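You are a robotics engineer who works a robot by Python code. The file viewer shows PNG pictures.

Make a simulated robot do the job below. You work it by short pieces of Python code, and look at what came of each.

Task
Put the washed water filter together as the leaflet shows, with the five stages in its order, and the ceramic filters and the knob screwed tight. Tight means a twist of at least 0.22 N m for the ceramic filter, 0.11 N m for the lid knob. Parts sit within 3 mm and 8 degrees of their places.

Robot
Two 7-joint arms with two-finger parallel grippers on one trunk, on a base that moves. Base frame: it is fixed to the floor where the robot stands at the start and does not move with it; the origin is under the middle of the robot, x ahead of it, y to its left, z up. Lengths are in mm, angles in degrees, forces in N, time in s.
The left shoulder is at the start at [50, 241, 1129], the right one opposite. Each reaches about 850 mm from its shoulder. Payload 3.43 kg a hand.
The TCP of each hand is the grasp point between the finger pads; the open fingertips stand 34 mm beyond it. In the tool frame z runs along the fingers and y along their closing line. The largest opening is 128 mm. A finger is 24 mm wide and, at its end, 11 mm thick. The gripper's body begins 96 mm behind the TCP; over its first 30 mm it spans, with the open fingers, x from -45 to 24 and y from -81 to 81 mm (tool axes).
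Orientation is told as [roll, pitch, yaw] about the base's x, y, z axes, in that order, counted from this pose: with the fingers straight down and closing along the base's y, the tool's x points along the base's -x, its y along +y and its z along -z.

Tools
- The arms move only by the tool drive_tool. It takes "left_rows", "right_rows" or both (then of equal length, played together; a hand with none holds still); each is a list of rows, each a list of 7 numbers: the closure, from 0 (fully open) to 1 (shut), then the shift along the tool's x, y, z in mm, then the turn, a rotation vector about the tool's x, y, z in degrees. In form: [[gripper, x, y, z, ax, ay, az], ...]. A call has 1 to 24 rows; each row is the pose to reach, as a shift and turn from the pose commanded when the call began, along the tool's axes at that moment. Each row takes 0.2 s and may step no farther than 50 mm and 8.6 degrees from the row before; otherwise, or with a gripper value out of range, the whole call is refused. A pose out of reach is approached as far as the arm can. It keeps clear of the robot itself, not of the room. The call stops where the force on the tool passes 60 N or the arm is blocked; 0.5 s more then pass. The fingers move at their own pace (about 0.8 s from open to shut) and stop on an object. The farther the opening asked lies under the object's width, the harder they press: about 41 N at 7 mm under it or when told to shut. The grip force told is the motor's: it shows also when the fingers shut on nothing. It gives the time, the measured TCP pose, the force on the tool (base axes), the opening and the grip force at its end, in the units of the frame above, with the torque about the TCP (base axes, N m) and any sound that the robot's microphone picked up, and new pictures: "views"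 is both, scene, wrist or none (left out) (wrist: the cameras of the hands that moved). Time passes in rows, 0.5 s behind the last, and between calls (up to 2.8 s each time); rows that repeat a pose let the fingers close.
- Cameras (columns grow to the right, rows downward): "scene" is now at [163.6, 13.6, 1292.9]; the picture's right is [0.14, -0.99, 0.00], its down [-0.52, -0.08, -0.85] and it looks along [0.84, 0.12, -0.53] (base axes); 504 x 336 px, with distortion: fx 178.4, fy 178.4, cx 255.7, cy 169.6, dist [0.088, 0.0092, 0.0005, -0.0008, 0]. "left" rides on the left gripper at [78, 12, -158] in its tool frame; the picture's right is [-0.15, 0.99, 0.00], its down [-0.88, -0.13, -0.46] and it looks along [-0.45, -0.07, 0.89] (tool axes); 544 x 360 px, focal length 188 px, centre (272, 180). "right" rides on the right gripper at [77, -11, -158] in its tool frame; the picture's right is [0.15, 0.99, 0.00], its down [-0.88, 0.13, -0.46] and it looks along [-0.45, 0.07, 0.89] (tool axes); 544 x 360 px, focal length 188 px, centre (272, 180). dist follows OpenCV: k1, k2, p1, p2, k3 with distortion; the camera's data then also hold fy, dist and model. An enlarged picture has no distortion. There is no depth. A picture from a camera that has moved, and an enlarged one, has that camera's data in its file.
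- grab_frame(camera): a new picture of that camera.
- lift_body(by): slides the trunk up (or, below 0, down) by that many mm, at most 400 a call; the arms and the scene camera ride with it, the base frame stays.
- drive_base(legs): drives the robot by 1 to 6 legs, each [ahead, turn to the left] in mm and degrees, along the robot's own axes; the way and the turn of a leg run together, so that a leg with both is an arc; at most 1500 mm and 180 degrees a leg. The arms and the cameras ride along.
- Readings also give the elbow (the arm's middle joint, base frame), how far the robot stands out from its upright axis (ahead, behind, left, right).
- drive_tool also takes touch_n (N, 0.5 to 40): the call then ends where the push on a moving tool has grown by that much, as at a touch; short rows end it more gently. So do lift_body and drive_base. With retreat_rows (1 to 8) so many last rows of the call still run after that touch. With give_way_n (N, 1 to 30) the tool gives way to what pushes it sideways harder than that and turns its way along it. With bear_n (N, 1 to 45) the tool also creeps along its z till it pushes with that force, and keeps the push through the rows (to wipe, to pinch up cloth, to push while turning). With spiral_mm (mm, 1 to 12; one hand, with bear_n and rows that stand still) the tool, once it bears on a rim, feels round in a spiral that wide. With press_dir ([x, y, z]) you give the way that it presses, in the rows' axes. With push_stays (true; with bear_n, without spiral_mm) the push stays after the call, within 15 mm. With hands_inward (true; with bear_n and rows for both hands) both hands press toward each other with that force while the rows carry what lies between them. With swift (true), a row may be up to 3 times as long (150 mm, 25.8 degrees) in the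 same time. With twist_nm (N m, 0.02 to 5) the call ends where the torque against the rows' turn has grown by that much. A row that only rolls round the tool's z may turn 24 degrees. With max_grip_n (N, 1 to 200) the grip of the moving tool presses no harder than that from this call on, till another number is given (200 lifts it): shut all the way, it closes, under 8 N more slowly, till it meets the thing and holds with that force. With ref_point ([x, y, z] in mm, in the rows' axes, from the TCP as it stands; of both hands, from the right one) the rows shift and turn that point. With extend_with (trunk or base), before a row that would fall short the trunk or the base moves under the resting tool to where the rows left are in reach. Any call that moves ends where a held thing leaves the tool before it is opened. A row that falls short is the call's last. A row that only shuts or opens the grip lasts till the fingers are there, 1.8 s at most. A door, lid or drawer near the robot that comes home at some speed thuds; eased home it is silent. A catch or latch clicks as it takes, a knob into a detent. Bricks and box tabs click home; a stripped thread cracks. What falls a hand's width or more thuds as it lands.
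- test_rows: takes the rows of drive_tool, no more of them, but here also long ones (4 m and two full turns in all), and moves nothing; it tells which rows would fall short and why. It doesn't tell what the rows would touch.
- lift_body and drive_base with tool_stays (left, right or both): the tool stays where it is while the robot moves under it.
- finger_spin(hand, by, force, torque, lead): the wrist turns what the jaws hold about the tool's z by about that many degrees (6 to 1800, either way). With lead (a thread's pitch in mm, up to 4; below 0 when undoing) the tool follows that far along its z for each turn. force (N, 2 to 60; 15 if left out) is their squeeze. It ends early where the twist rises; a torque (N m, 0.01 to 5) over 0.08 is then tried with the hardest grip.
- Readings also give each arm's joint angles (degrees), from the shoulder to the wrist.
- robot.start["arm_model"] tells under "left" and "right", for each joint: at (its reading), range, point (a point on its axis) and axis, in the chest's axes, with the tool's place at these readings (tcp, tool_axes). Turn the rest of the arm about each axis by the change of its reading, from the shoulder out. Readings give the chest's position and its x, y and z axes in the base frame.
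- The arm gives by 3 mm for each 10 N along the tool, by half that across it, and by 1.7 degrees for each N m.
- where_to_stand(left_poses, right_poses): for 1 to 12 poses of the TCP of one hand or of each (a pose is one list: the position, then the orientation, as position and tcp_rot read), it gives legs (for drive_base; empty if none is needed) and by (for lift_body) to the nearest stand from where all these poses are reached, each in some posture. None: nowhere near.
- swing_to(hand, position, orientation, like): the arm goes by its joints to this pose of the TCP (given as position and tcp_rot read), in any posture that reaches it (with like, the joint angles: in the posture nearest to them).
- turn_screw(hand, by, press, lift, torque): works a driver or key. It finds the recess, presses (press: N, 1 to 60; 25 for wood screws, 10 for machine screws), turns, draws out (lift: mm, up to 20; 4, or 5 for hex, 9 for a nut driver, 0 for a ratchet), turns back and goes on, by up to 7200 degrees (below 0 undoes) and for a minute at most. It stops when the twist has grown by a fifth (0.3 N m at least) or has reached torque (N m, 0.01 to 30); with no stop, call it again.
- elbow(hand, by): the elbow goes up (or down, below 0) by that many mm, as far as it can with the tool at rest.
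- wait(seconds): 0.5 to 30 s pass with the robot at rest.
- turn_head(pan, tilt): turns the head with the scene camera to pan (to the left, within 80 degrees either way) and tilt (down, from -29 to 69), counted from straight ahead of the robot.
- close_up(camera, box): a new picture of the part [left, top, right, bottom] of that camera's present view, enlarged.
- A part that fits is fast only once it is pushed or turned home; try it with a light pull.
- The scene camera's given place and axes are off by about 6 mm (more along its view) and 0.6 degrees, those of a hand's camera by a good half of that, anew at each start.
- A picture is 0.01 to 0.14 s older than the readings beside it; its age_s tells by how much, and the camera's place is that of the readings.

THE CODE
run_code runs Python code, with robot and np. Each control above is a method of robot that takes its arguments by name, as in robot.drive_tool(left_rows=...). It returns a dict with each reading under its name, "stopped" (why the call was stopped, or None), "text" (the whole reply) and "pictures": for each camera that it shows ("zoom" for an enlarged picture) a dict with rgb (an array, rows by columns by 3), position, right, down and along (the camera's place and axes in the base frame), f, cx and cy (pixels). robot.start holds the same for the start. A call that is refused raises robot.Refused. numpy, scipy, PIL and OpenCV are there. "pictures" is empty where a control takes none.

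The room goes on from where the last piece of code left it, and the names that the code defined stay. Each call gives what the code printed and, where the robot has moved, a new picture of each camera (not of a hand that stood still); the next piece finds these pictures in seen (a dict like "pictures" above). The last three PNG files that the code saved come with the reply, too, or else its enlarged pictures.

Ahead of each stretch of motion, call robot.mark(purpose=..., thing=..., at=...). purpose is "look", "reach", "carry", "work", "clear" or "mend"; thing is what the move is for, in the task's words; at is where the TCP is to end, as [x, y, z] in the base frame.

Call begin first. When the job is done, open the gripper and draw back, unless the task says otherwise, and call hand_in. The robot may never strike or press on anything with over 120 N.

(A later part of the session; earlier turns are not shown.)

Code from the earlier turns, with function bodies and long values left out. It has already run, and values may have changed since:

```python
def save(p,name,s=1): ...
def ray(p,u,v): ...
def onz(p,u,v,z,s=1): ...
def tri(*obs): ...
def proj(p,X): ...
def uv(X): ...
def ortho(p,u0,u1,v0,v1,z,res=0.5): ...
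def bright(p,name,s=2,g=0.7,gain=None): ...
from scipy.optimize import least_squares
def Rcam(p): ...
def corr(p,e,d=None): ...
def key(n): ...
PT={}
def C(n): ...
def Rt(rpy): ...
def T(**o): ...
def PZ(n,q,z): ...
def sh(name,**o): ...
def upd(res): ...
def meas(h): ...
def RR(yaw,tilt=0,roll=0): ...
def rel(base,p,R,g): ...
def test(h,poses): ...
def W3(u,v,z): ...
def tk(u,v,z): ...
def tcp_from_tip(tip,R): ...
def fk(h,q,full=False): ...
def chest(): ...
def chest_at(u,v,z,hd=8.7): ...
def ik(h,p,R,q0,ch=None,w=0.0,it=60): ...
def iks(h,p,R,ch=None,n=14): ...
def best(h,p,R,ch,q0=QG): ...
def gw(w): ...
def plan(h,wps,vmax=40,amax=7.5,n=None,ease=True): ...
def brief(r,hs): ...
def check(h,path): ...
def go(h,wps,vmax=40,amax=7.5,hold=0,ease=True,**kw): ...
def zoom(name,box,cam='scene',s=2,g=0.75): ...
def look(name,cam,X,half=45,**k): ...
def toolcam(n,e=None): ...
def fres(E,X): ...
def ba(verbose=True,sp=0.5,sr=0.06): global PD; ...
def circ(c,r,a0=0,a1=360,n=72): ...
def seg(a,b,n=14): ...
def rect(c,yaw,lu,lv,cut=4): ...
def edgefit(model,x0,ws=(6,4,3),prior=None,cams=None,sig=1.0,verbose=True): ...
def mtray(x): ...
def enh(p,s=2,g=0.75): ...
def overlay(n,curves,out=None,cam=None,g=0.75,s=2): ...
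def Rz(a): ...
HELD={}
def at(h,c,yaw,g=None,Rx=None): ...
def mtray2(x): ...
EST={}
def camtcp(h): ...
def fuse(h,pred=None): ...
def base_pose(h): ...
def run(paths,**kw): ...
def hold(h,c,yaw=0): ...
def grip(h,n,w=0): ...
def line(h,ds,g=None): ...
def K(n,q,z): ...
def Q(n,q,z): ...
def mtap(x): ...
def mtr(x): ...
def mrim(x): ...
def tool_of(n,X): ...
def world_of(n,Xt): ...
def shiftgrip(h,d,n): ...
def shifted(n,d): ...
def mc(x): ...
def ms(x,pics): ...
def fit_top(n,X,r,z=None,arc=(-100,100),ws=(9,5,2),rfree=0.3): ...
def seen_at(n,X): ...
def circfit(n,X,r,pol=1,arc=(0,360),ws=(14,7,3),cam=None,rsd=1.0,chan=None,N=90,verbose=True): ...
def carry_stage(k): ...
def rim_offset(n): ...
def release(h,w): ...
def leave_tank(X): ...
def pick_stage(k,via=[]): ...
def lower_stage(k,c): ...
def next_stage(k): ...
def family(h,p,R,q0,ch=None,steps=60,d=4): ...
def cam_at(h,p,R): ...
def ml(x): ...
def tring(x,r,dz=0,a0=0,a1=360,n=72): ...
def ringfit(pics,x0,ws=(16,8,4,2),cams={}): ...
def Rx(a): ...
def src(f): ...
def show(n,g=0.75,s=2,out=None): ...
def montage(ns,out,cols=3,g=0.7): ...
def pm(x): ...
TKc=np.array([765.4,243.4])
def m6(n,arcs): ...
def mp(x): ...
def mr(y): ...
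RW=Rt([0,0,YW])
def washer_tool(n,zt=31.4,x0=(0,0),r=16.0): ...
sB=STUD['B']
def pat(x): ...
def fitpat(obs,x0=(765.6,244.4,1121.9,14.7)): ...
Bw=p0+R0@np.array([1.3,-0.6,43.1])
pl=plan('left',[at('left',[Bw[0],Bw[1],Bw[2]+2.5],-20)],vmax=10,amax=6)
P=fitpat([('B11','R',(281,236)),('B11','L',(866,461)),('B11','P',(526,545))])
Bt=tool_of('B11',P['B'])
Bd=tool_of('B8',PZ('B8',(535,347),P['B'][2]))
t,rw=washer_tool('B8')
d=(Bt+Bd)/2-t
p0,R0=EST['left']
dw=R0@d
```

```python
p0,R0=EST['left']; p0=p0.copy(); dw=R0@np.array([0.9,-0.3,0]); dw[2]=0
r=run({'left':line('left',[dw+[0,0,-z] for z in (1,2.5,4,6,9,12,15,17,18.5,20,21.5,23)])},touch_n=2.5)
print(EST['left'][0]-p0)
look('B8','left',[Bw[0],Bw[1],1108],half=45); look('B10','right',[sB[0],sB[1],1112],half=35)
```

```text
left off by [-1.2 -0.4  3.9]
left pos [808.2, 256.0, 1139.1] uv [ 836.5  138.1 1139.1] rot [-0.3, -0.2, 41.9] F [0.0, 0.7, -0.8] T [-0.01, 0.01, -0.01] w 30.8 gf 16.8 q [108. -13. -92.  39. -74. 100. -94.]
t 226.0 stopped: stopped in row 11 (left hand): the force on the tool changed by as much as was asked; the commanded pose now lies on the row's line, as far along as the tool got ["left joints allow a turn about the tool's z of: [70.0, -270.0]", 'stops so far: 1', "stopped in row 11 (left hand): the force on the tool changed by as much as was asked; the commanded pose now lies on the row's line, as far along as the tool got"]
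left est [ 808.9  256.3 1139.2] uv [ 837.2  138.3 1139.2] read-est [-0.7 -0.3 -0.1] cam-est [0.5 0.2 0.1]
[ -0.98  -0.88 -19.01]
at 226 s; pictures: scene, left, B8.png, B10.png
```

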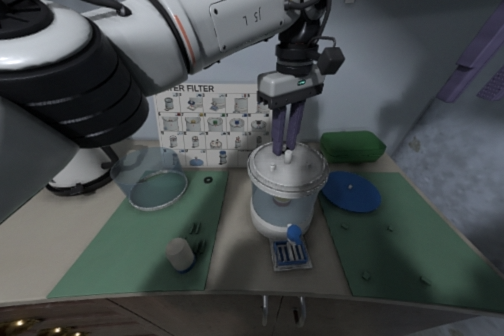

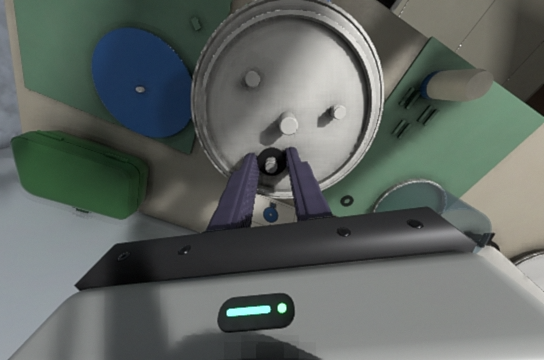

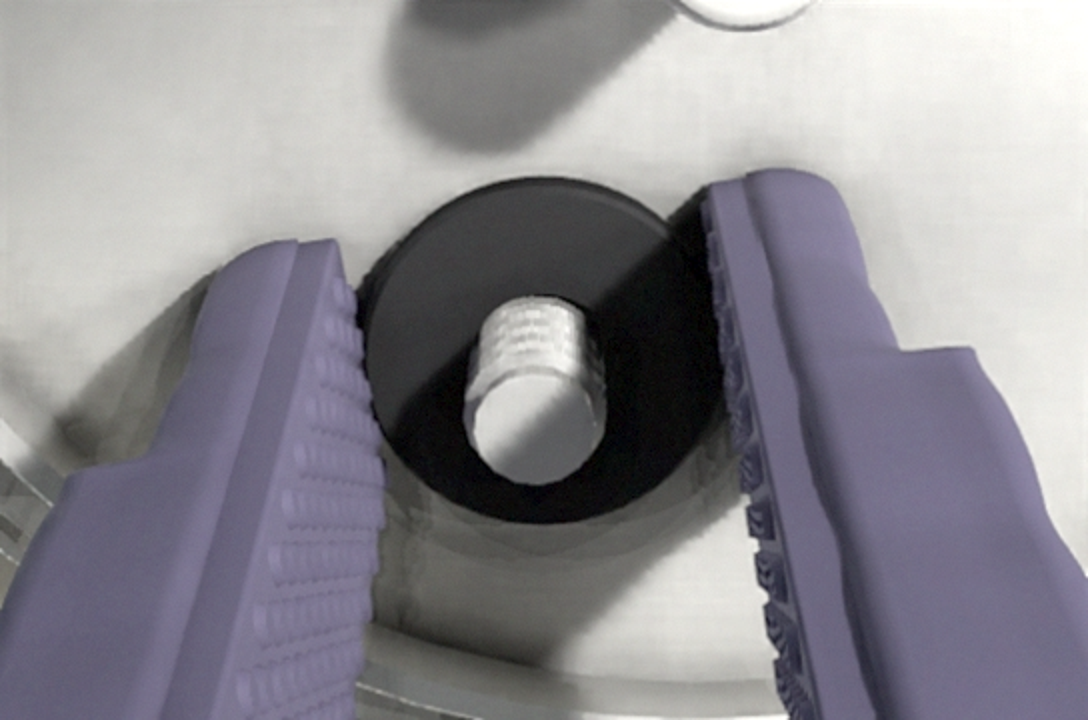

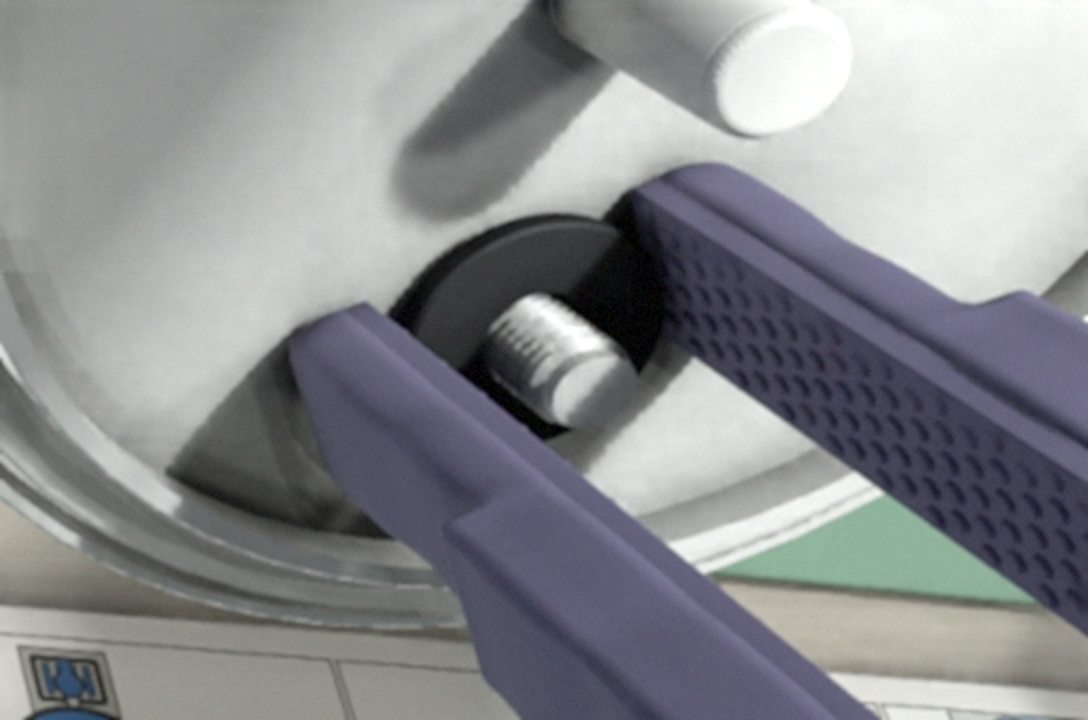

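```python
p0,R0=EST['left']; p0=p0.copy(); RW=Rt([0,0,30]); W1=PT['w1']
w=[(p0+[0,0,22],R0,gw(39)),(p0+[2,20,40],R0,gw(42)),(np.array([835,400,1165.]),Rt([0,0,35]),gw(44)),(np.array([860,502,1065.]),RW,gw(44)),(np.array([W1[0],W1[1],966.]),RW,gw(44))]
pl=plan('left',w,vmax=38); print(len(pl))
if check('left',pl):
    robot.mark(purpose='clear',thing='washer',at=(p0+[2,20,40]).tolist())
    release('left',38)
    pl=plan('left',w,vmax=38)
    robot.mark(purpose='reach',thing='washer',at=[W1[0],W1[1],942])
    r=run({'left':pl})
    look('B4','left',W1,half=55); look('B5','scene',[*TKc,1105],half=52)
```

```text
15
every row is in reach
left pos [862.3, 508.8, 964.6] uv [926.1 380.6 964.6] rot [0.0, 0.1, 30.2] F [-0.4, -0.3, -0.1] T [0.0, -0.02, -0.02] w 44.1 gf 0.1 q [  91.   16.  -97.   48.  -85.   86. -128.]
t 230.9 stopped: None ["left joints allow a turn about the tool's z of: [40.0, -300.0]", 'stops so far: 1']
left est [862.1 508.6 965.5] uv [925.9 380.4 965.5] read-est [ 0.2  0.2 -0.9] cam-est [-0.6 -1.2  0.1]
at 231 s; pictures: scene, left, B4.png, B5.png
```

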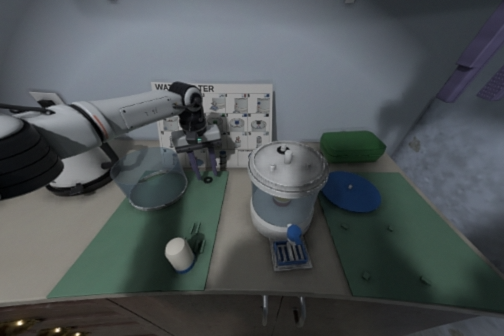

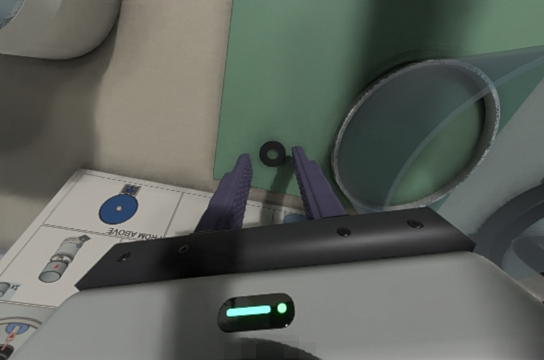

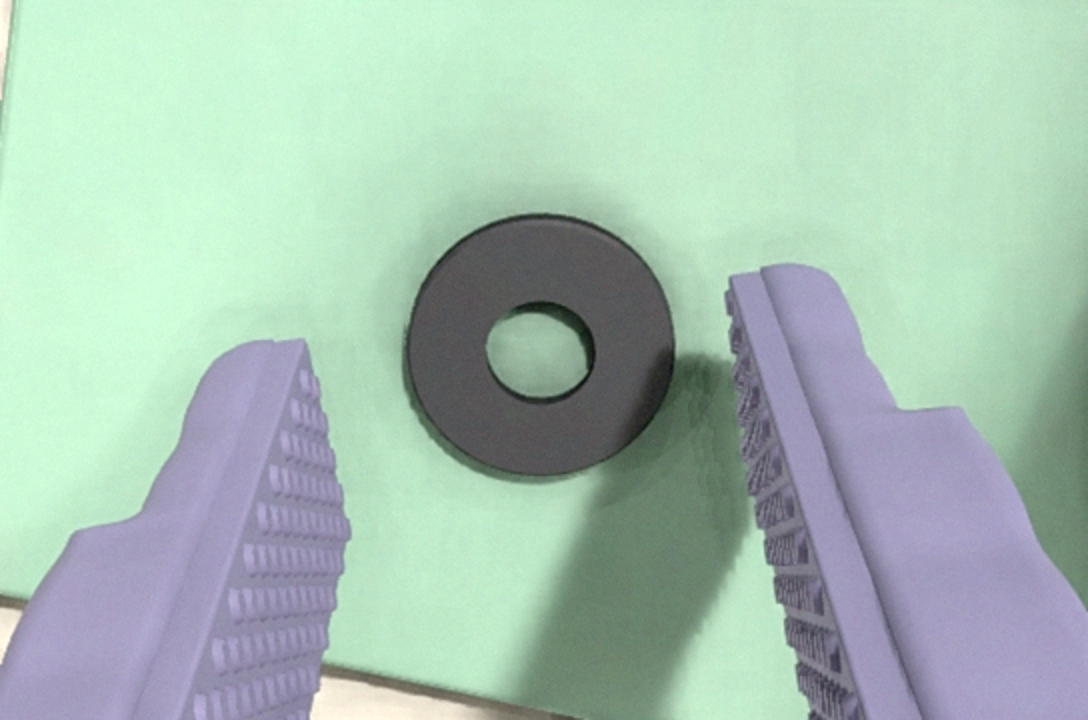

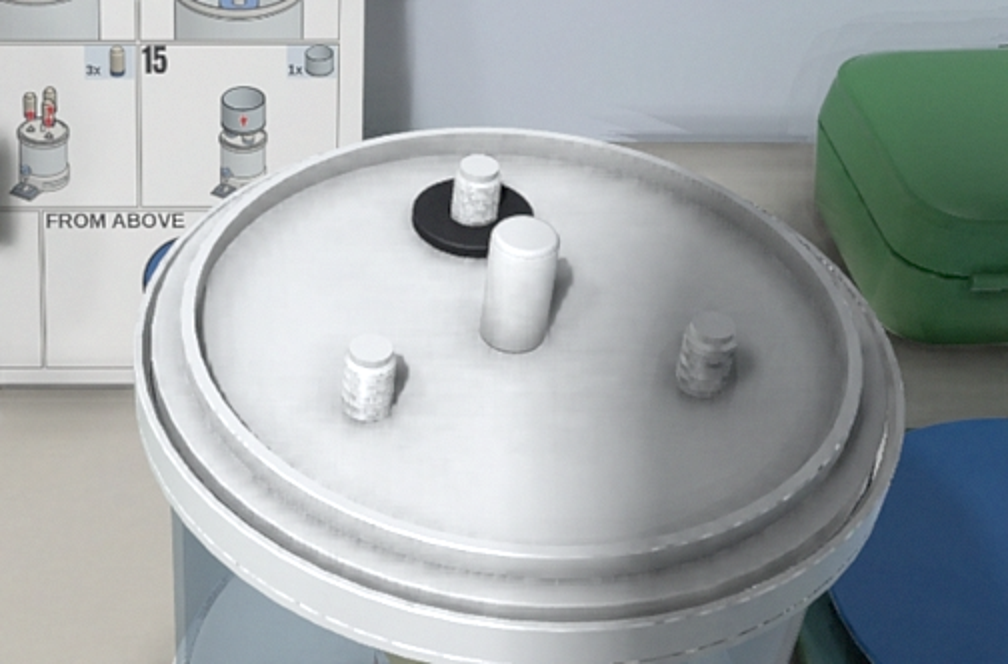

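```python
Xw,rw=circfit('B4',[862,509,911],16,pol=1,arc=(0,360),ws=(10,4,2),rsd=3); Xs=seen_at('B4',Xw); print(Xs,tool_of('B4',Xw))
path=[(np.array([Xs[0],Xs[1],z]),RW,gw(42)) for z in (960.5,955.5,950.5,946.5,944.5,943.5,942.5,941.5,940.5,939.5,938.5)]
r=run({'left':path},touch_n=2)
look('B6','left',W1,half=55); t,rw=washer_tool('B6'); print(t,rw)
if r['stopped'] and abs(t[0])<2.5 and abs(t[1])<3:
    r=grip('left',20)
    look('B7','left',W1,half=45); t,rw=washer_tool('B7'); print(t,rw)
```

```text
B4 circle [861.84 508.02  16.71] med 0.14 used 57
[862.37 509.18 910.87] [-0.48  0.38 54.67]
left off by [-1.4 -0.6  3.1]
left pos [861.0, 508.6, 941.6] uv [924.7 380.6 941.6] rot [0.0, 0.2, 30.2] F [0.0, -0.1, 0.8] T [-0.02, 0.01, 0.0] w 41.9 gf 0.0 q [  88.   16.  -97.   47.  -86.   84. -128.]
t 233.2 stopped: stopped in row 9 (left hand): the force on the tool changed by as much as was asked; the commanded pose now lies on the row's line, as far along as the tool got ["left joints allow a turn about the tool's z of: [40.0, -300.0]", 'stops so far: 1', "stopped in row 9 (left hand): the force on the tool changed by as much as was asked; the commanded pose now lies on the row's line, as far along as the tool got"]
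left est [861.7 508.5 942.4] uv [925.4 380.4 942.4] read-est [-0.7  0.1 -0.8] cam-est [ 0.5 -0.1  0.6]
B6 circle [861.69 507.95  16.66] med 0.11 used 56
[ 0.75 -0.03 31.4 ] 16.659630318120143
left pos [860.9, 508.7, 941.8] uv [924.7 380.7 941.8] rot [0.0, 0.1, 30.2] F [-0.4, 0.2, -0.1] T [0.01, 0.0, 0.02] w 30.6 gf 20.0 q [  88.   16.  -97.   47.  -86.   84. -128.]
t 234.5 stopped: None ["left joints allow a turn about the tool's z of: [40.0, -300.0]", 'stops so far: 1']
B7 circle [861.4  508.18  16.32] med 0.11 used 50
[ 0.94  0.26 31.4 ] 16.318353484762177
at 235 s; pictures: scene, left, B6.png, B7.png
```

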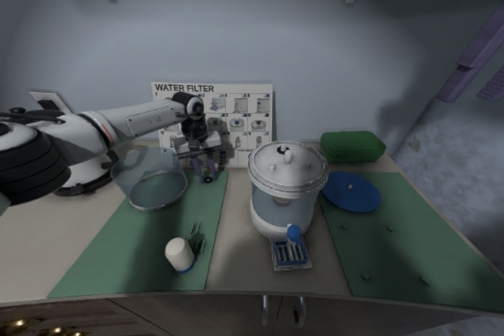

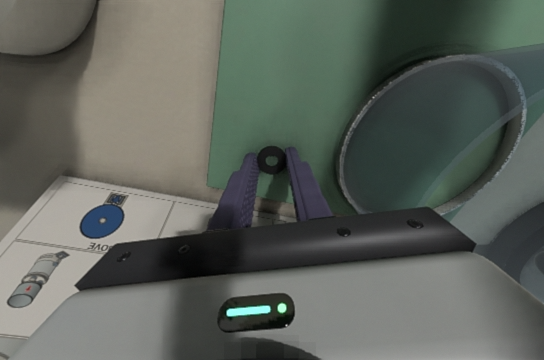

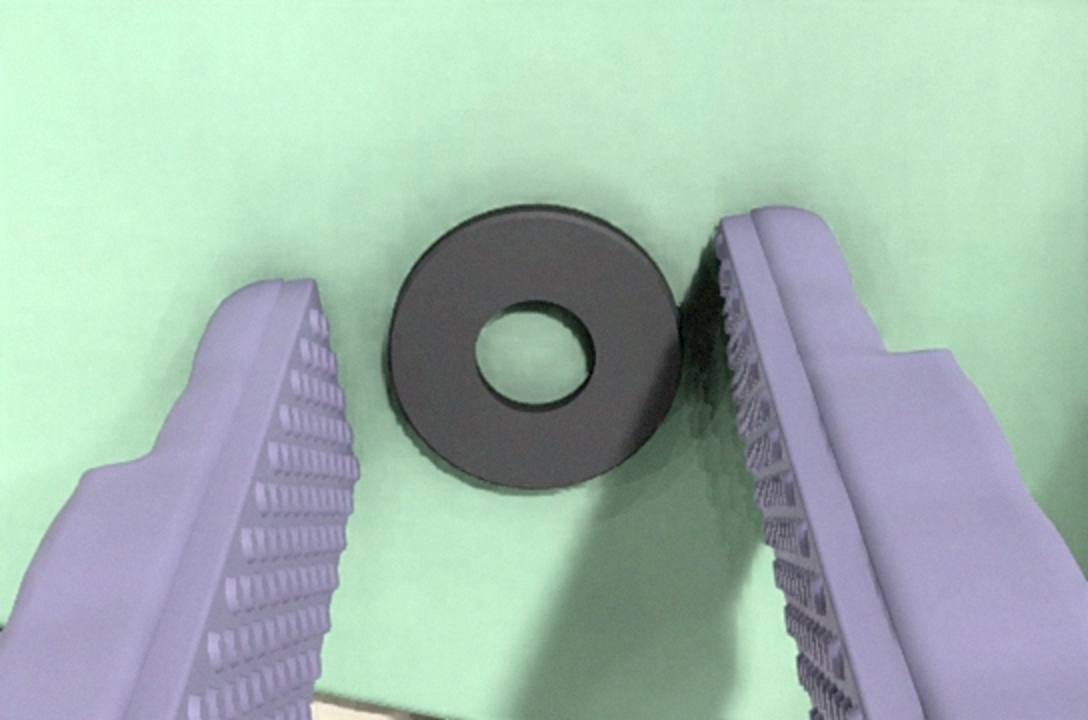

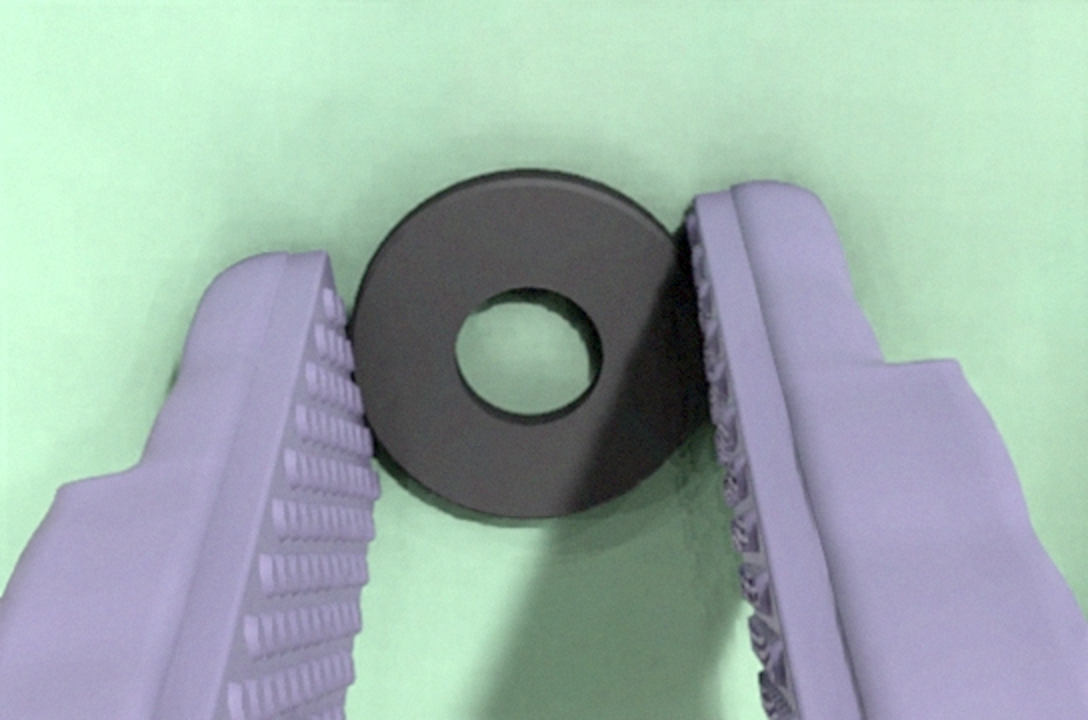

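```python
HELD['left']=(np.array([0.85,0.1,34.4]),RW.T@Rz(0))
p0=EST['left'][0].copy(); sL=np.array([733.2,277.6,1121.9])
w=[(p0+[-1,0,12],RW,None),(p0+[-25,-10,130],RW,None),at('left',[775,400,1140],-10),at('left',[738,296,1140],-18),at('left',[sL[0],sL[1],1125],-18)]
pl=plan('left',w,vmax=34); print(len(pl))
if check('left',pl):
    robot.mark(purpose='carry',thing='washer',at=(w[-1][0]-[0,0,21]).tolist())
    r=run({'left':pl})
    look('B8','left',[sL[0],sL[1],1126],half=45); zoom('B11',[170,120,330,226],'left'); look('B9','scene',[sL[0],sL[1],1122],half=22)
```

```text
17
every row is in reach
left pos [735.8, 279.9, 1160.4] uv [ 768.2  172.1 1160.4] rot [-0.2, 0.2, 12.0] F [0.0, 0.4, 0.3] T [-0.02, 0.01, 0.0] w 30.6 gf 20.0 q [ 110.    2.  -86.   70.  -72.  102. -107.]
t 238.2 stopped: None ["left joints allow a turn about the tool's z of: [60.0, -310.0]", 'stops so far: 1']
left est [ 734.6  278.6 1160.3] uv [ 766.8  171.  1160.3] read-est [1.2 1.3 0.1] cam-est [-0.2  0.2  1.2]
at 238 s; pictures: scene, left, B8.png, B11.png, B9.png
```

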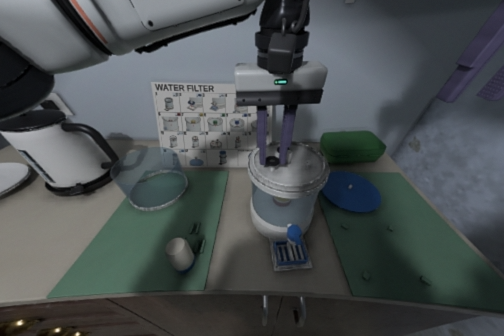

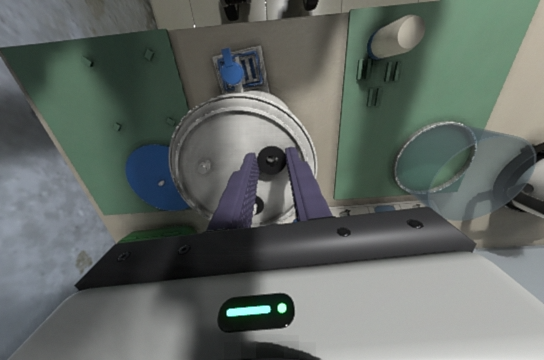

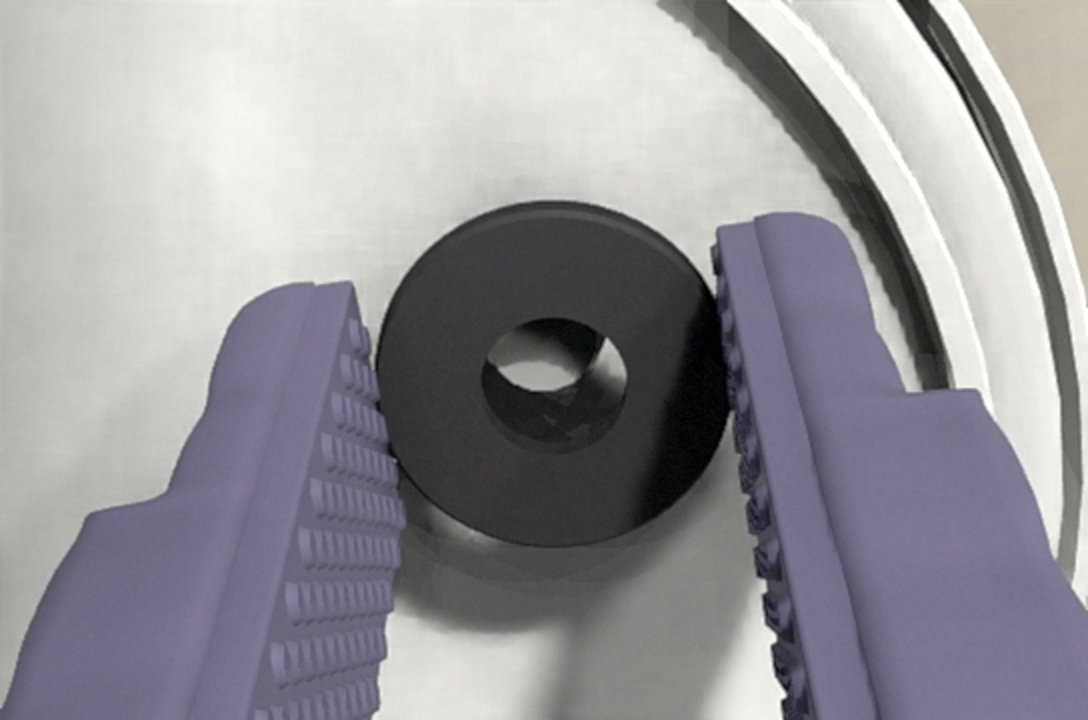

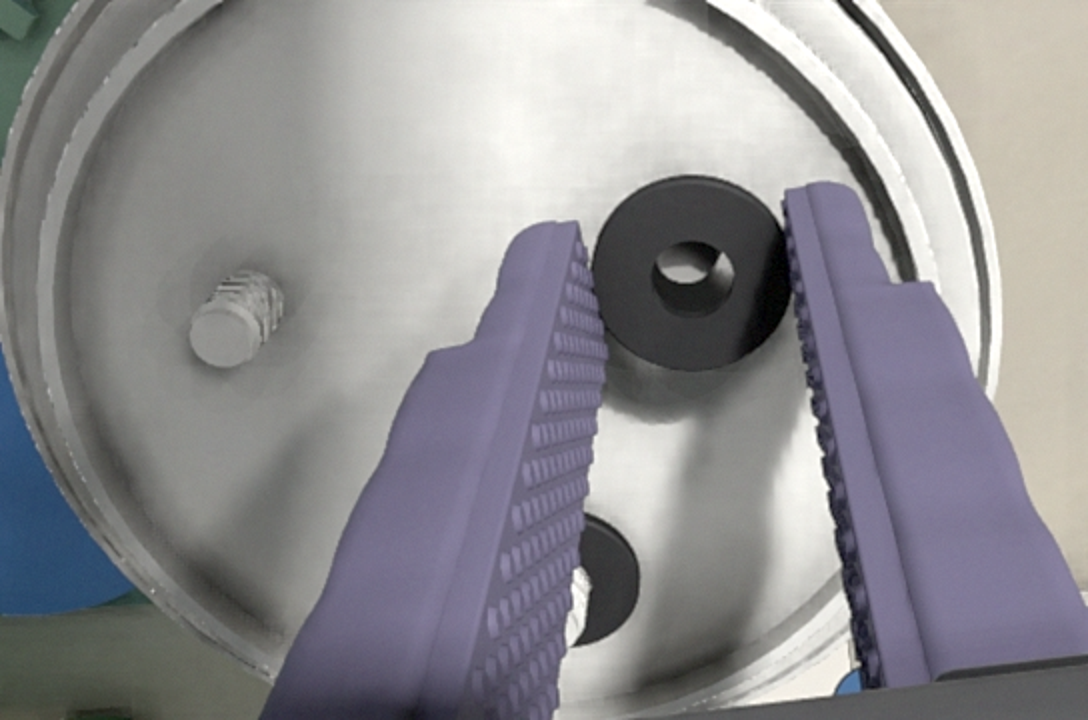

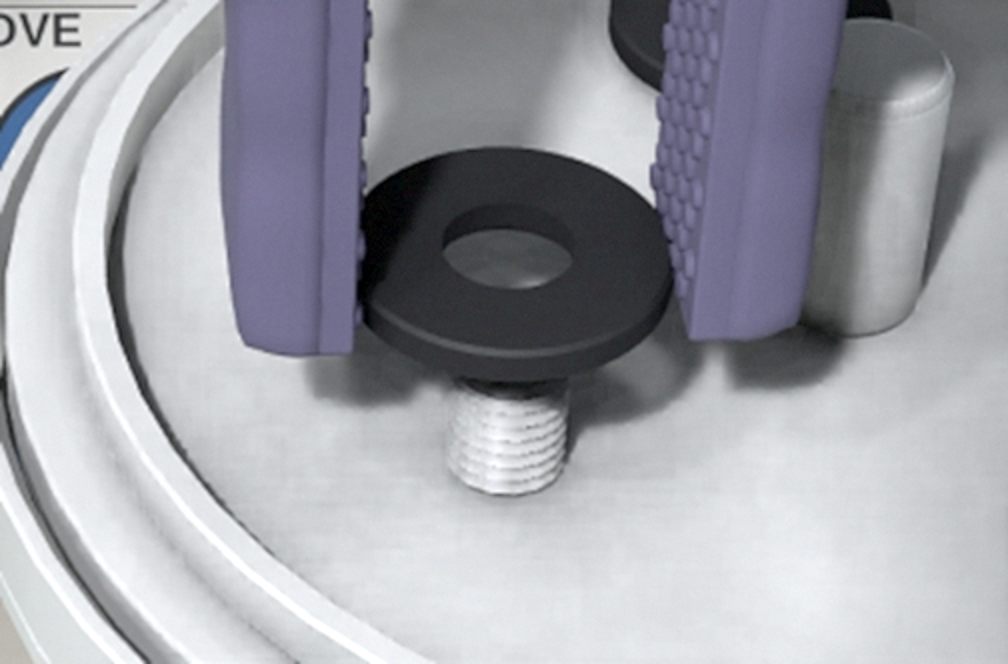

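```python
def on_tool_z(n,q,zt):
    a=tool_of(n,PZ(n,q,1100)); b=tool_of(n,PZ(n,q,1150)); return a+(b-a)*(zt-a[2])/(b[2]-a[2])
Lt=on_tool_z('B8',(543,338),38.4); t,rw=washer_tool('B8'); print(Lt,t)
overlay('B8',[circ(world_of('B8',Lt),5.2),circ(world_of('B8',t),6.5)],'o1.png')
d=Lt-t; d[2]=0; print(d)
p0,R0=EST['left']; p0=p0.copy(); dw=R0@d; dw[2]=0
if np.linalg.norm(dw)<2.2:
    r=run({'left':line('left',[dw+[0,0,-z] for z in (1.5,3,4.5,6,8,11,14,17,19,20.5,22,23.5,25)])},touch_n=2.5)
    print(EST['left'][0]-p0)
    look('B9','scene',[sL[0],sL[1],1112],half=22)
```

```text
B8 circle [733.6  278.66  16.38] med 0.31 used 67
[ 2.42 -0.64 38.4 ] [ 0.87  0.01 31.4 ]
[ 1.55 -0.65  0.  ]
left off by [-0.1  0.  19.3]
left pos [733.1, 277.7, 1154.6] uv [ 765.2  170.3 1154.6] rot [-0.3, 0.3, 12.0] F [0.2, -0.3, 1.0] T [0.01, 0.0, 0.0] w 30.6 gf 20.2 q [ 110.    3.  -86.   71.  -72.  101. -107.]
t 239.9 stopped: stopped in row 6 (left hand): the force on the tool changed by as much as was asked; the commanded pose now lies on the row's line, as far along as the tool got ["left joints allow a turn about the tool's z of: [60.0, -310.0]", 'stops so far: 1', "stopped in row 6 (left hand): the force on the tool changed by as much as was asked; the commanded pose now lies on the row's line, as far along as the tool got"]
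left est [ 734.2  277.9 1154.5] uv [ 766.4  170.3 1154.5] read-est [-1.1 -0.2  0.1] cam-est [ 0.9  0.1 -0.1]
[-0.37 -0.73 -5.82]
at 240 s; pictures: scene, left, o1.png, B9.png
```

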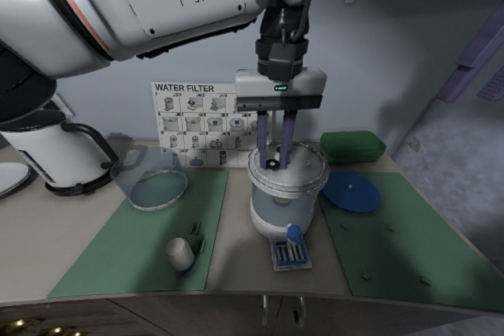

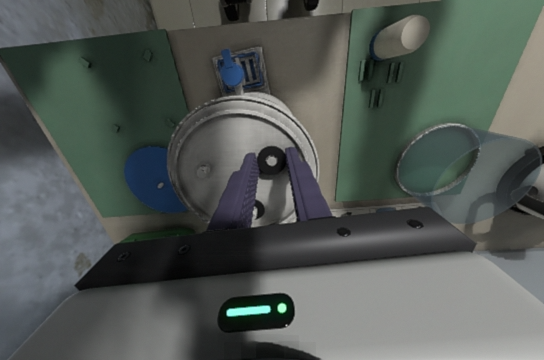

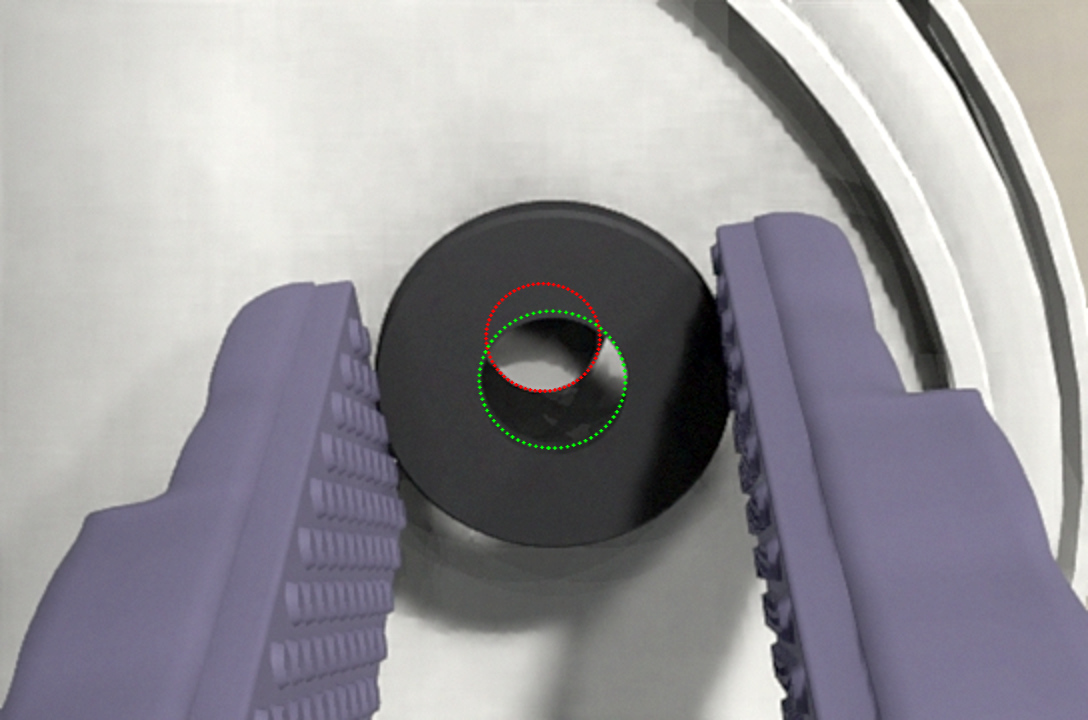

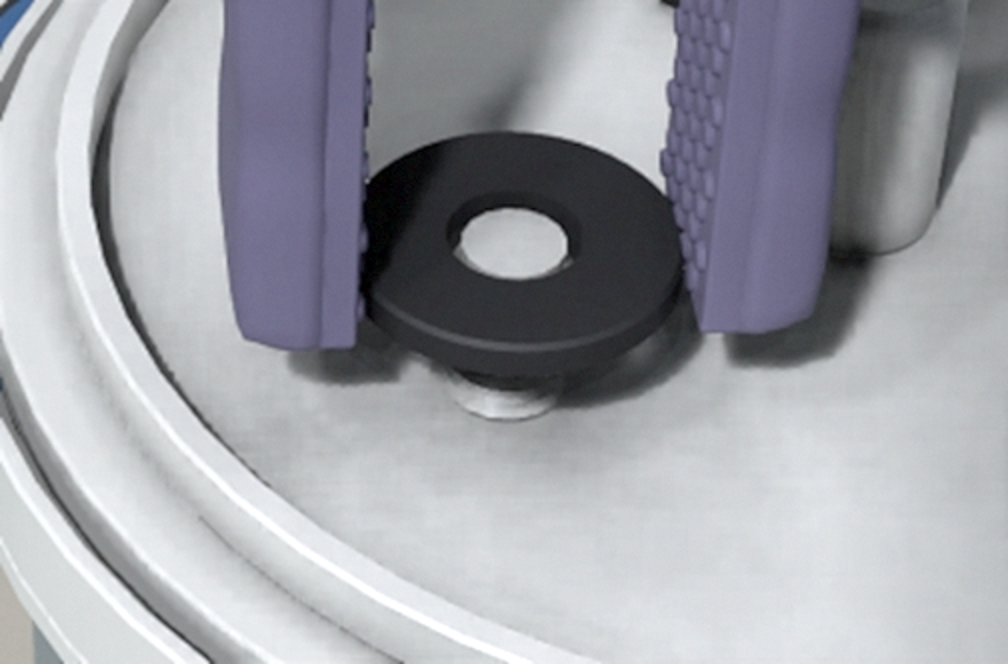

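```python
look('B8','left',[sL[0],sL[1],1122],half=16); look('B9','scene',[sL[0],sL[1],1122],half=10); look('B10','right',[sL[0],sL[1],1122],half=14)
```

```text
at 240 s; pictures: B8.png, B9.png, B10.png
```

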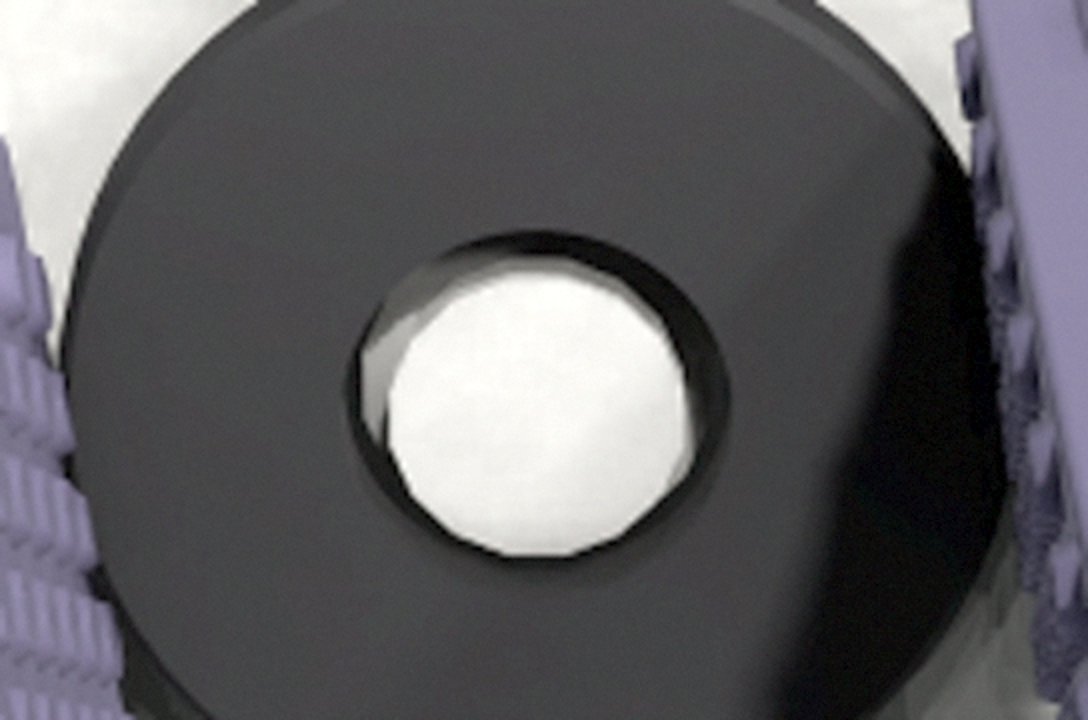

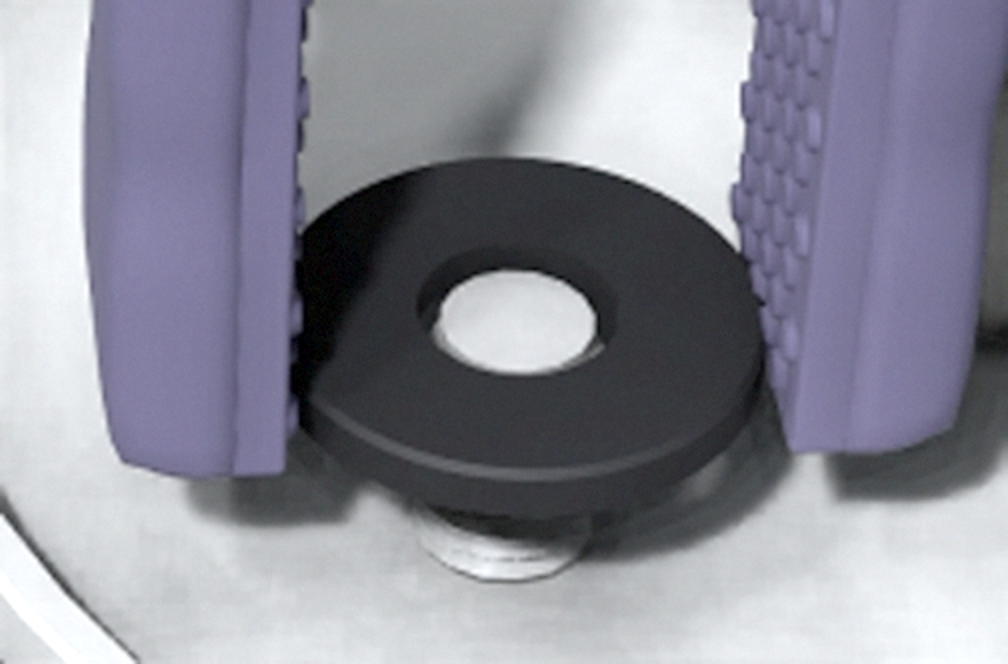

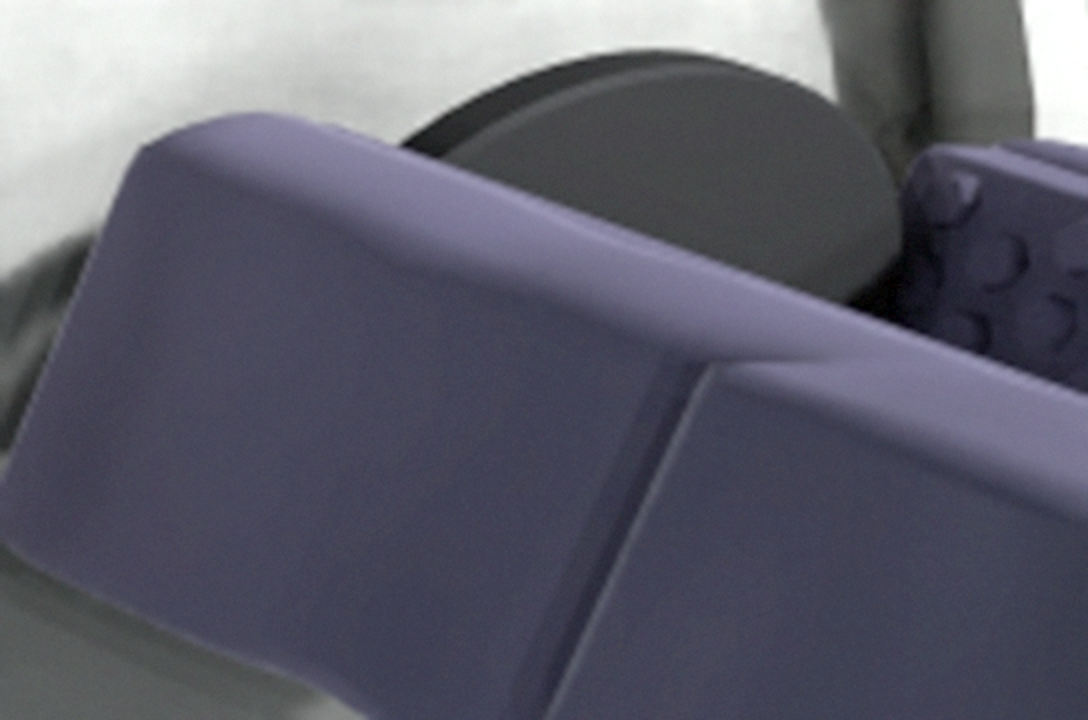

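```python
p0,R0=EST['left']; p0=p0.copy(); dw=R0@np.array([-0.7,0,0]); dw[2]=0
r=run({'left':line('left',[dw+[0,0,-z] for z in (0,1.5,3.5,6,9,12,14,15.5,17,18.5)])},touch_n=2.5)
print(EST['left'][0]-p0)
look('B9','scene',[sL[0],sL[1],1112],half=22)
```

```text
left off by [-0.6  0.6  1.6]
left pos [734.3, 278.6, 1137.6] uv [ 766.5  171.  1137.6] rot [-0.3, 0.2, 12.0] F [-0.5, 1.0, 0.3] T [0.01, 0.0, -0.02] w 30.6 gf 19.5 q [ 108.    3.  -87.   72.  -73.   99. -106.]
t 242.5 stopped: stopped in row 10 (left hand): the force on the tool changed by as much as was asked; the commanded pose now lies on the row's line, as far along as the tool got ["left joints allow a turn about the tool's z of: [60.0, -310.0]", 'stops so far: 1', "stopped in row 10 (left hand): the force on the tool changed by as much as was asked; the commanded pose now lies on the row's line, as far along as the tool got"]
left est [ 734.5  279.1 1138.2] uv [ 766.8  171.5 1138.2] read-est [-0.2 -0.5 -0.6] cam-est [0.2 0.4 0.5]
[  0.3    1.19 -16.29]
at 242 s; pictures: scene, left, B9.png
```

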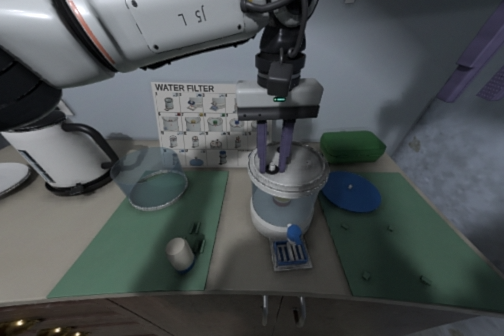

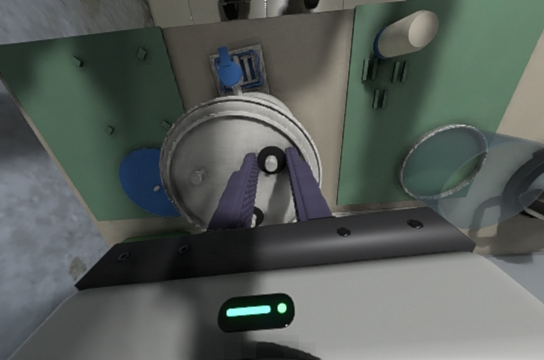

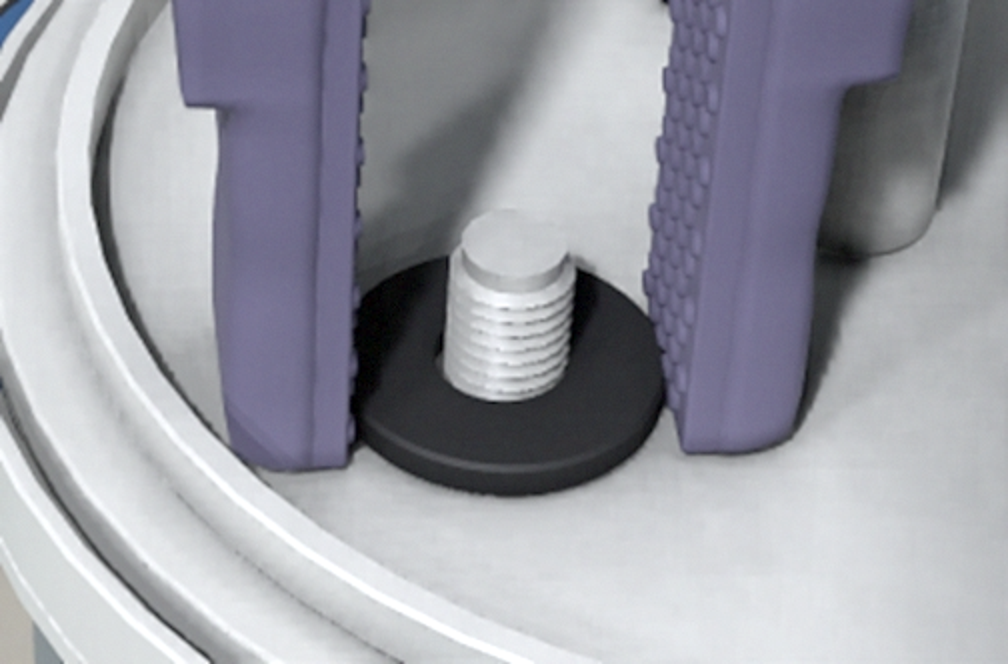

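```python
F=np.array([590,464,930.])
look('F1','scene',[590,464,915],half=16); look('F2','left',[590,464,950],half=42); look('F3','right',[590,464,930],half=32)
```

```text
at 242 s; pictures: F1.png, F2.png, F3.png
```

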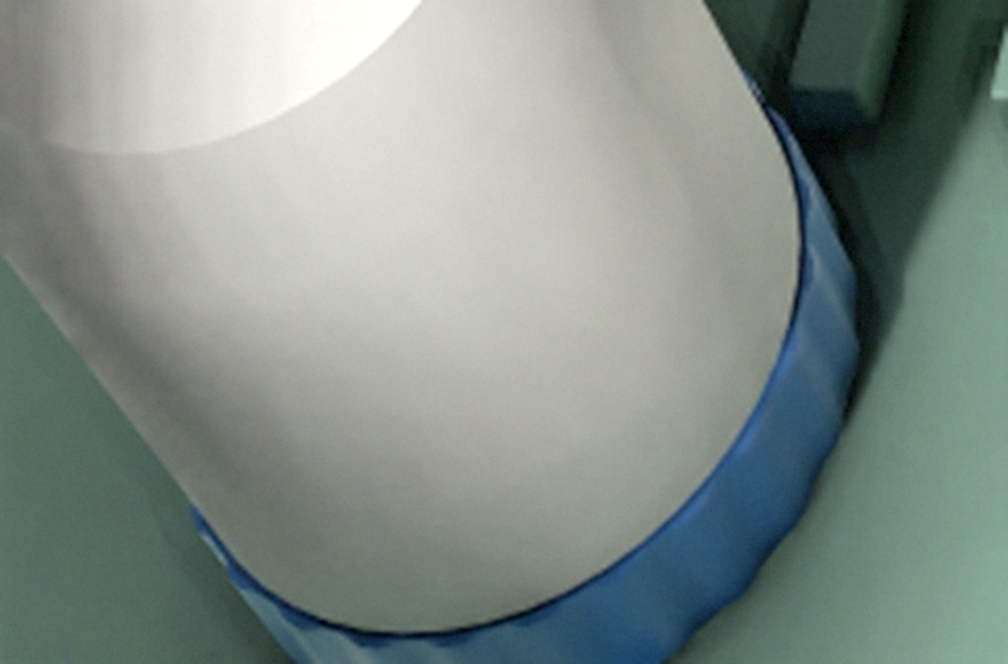

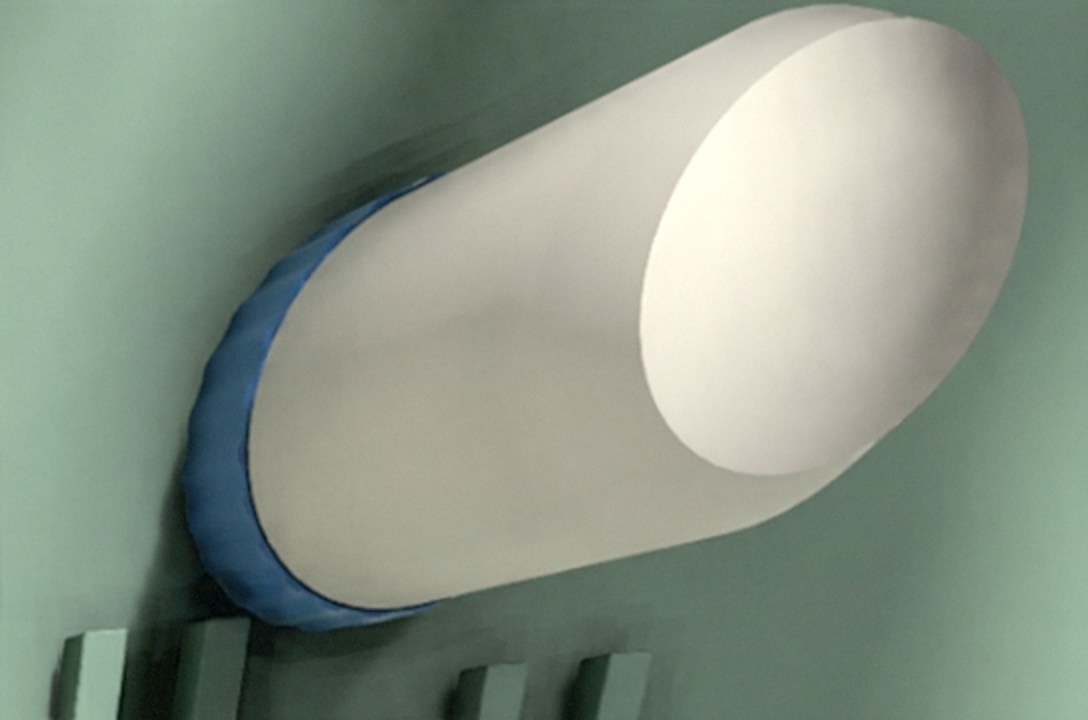

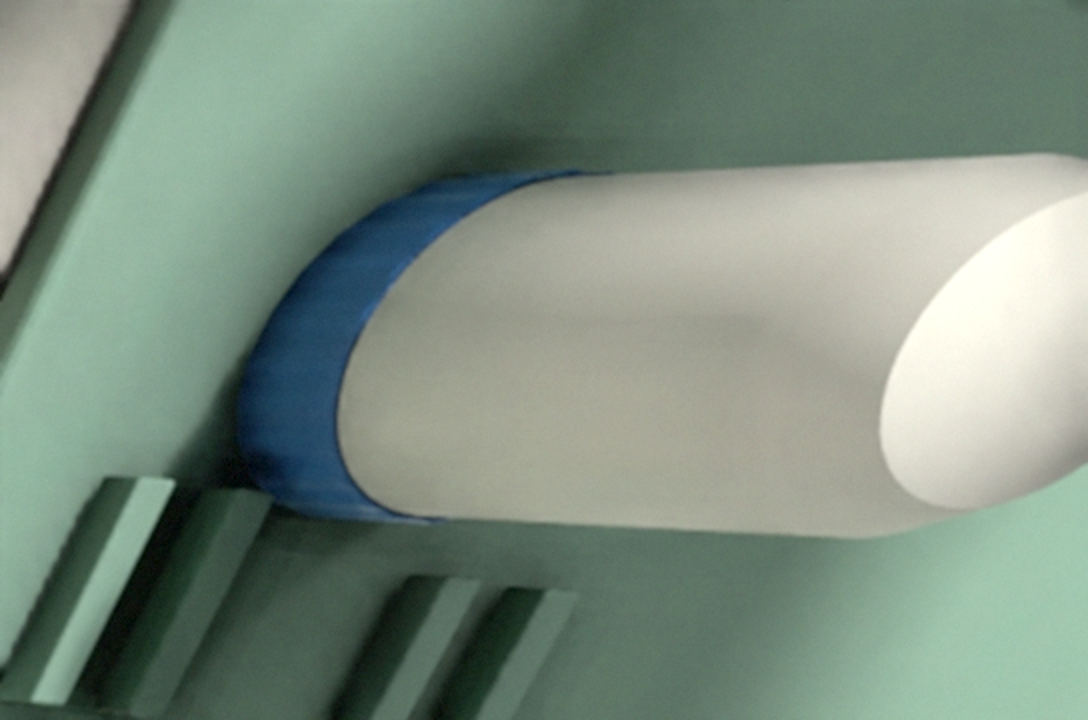

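```python
look('F4','left',W3(700,375,912),half=40); look('F5','right',W3(700,375,912),half=30)
```

```text
at 242 s; pictures: F4.png, F5.png
```

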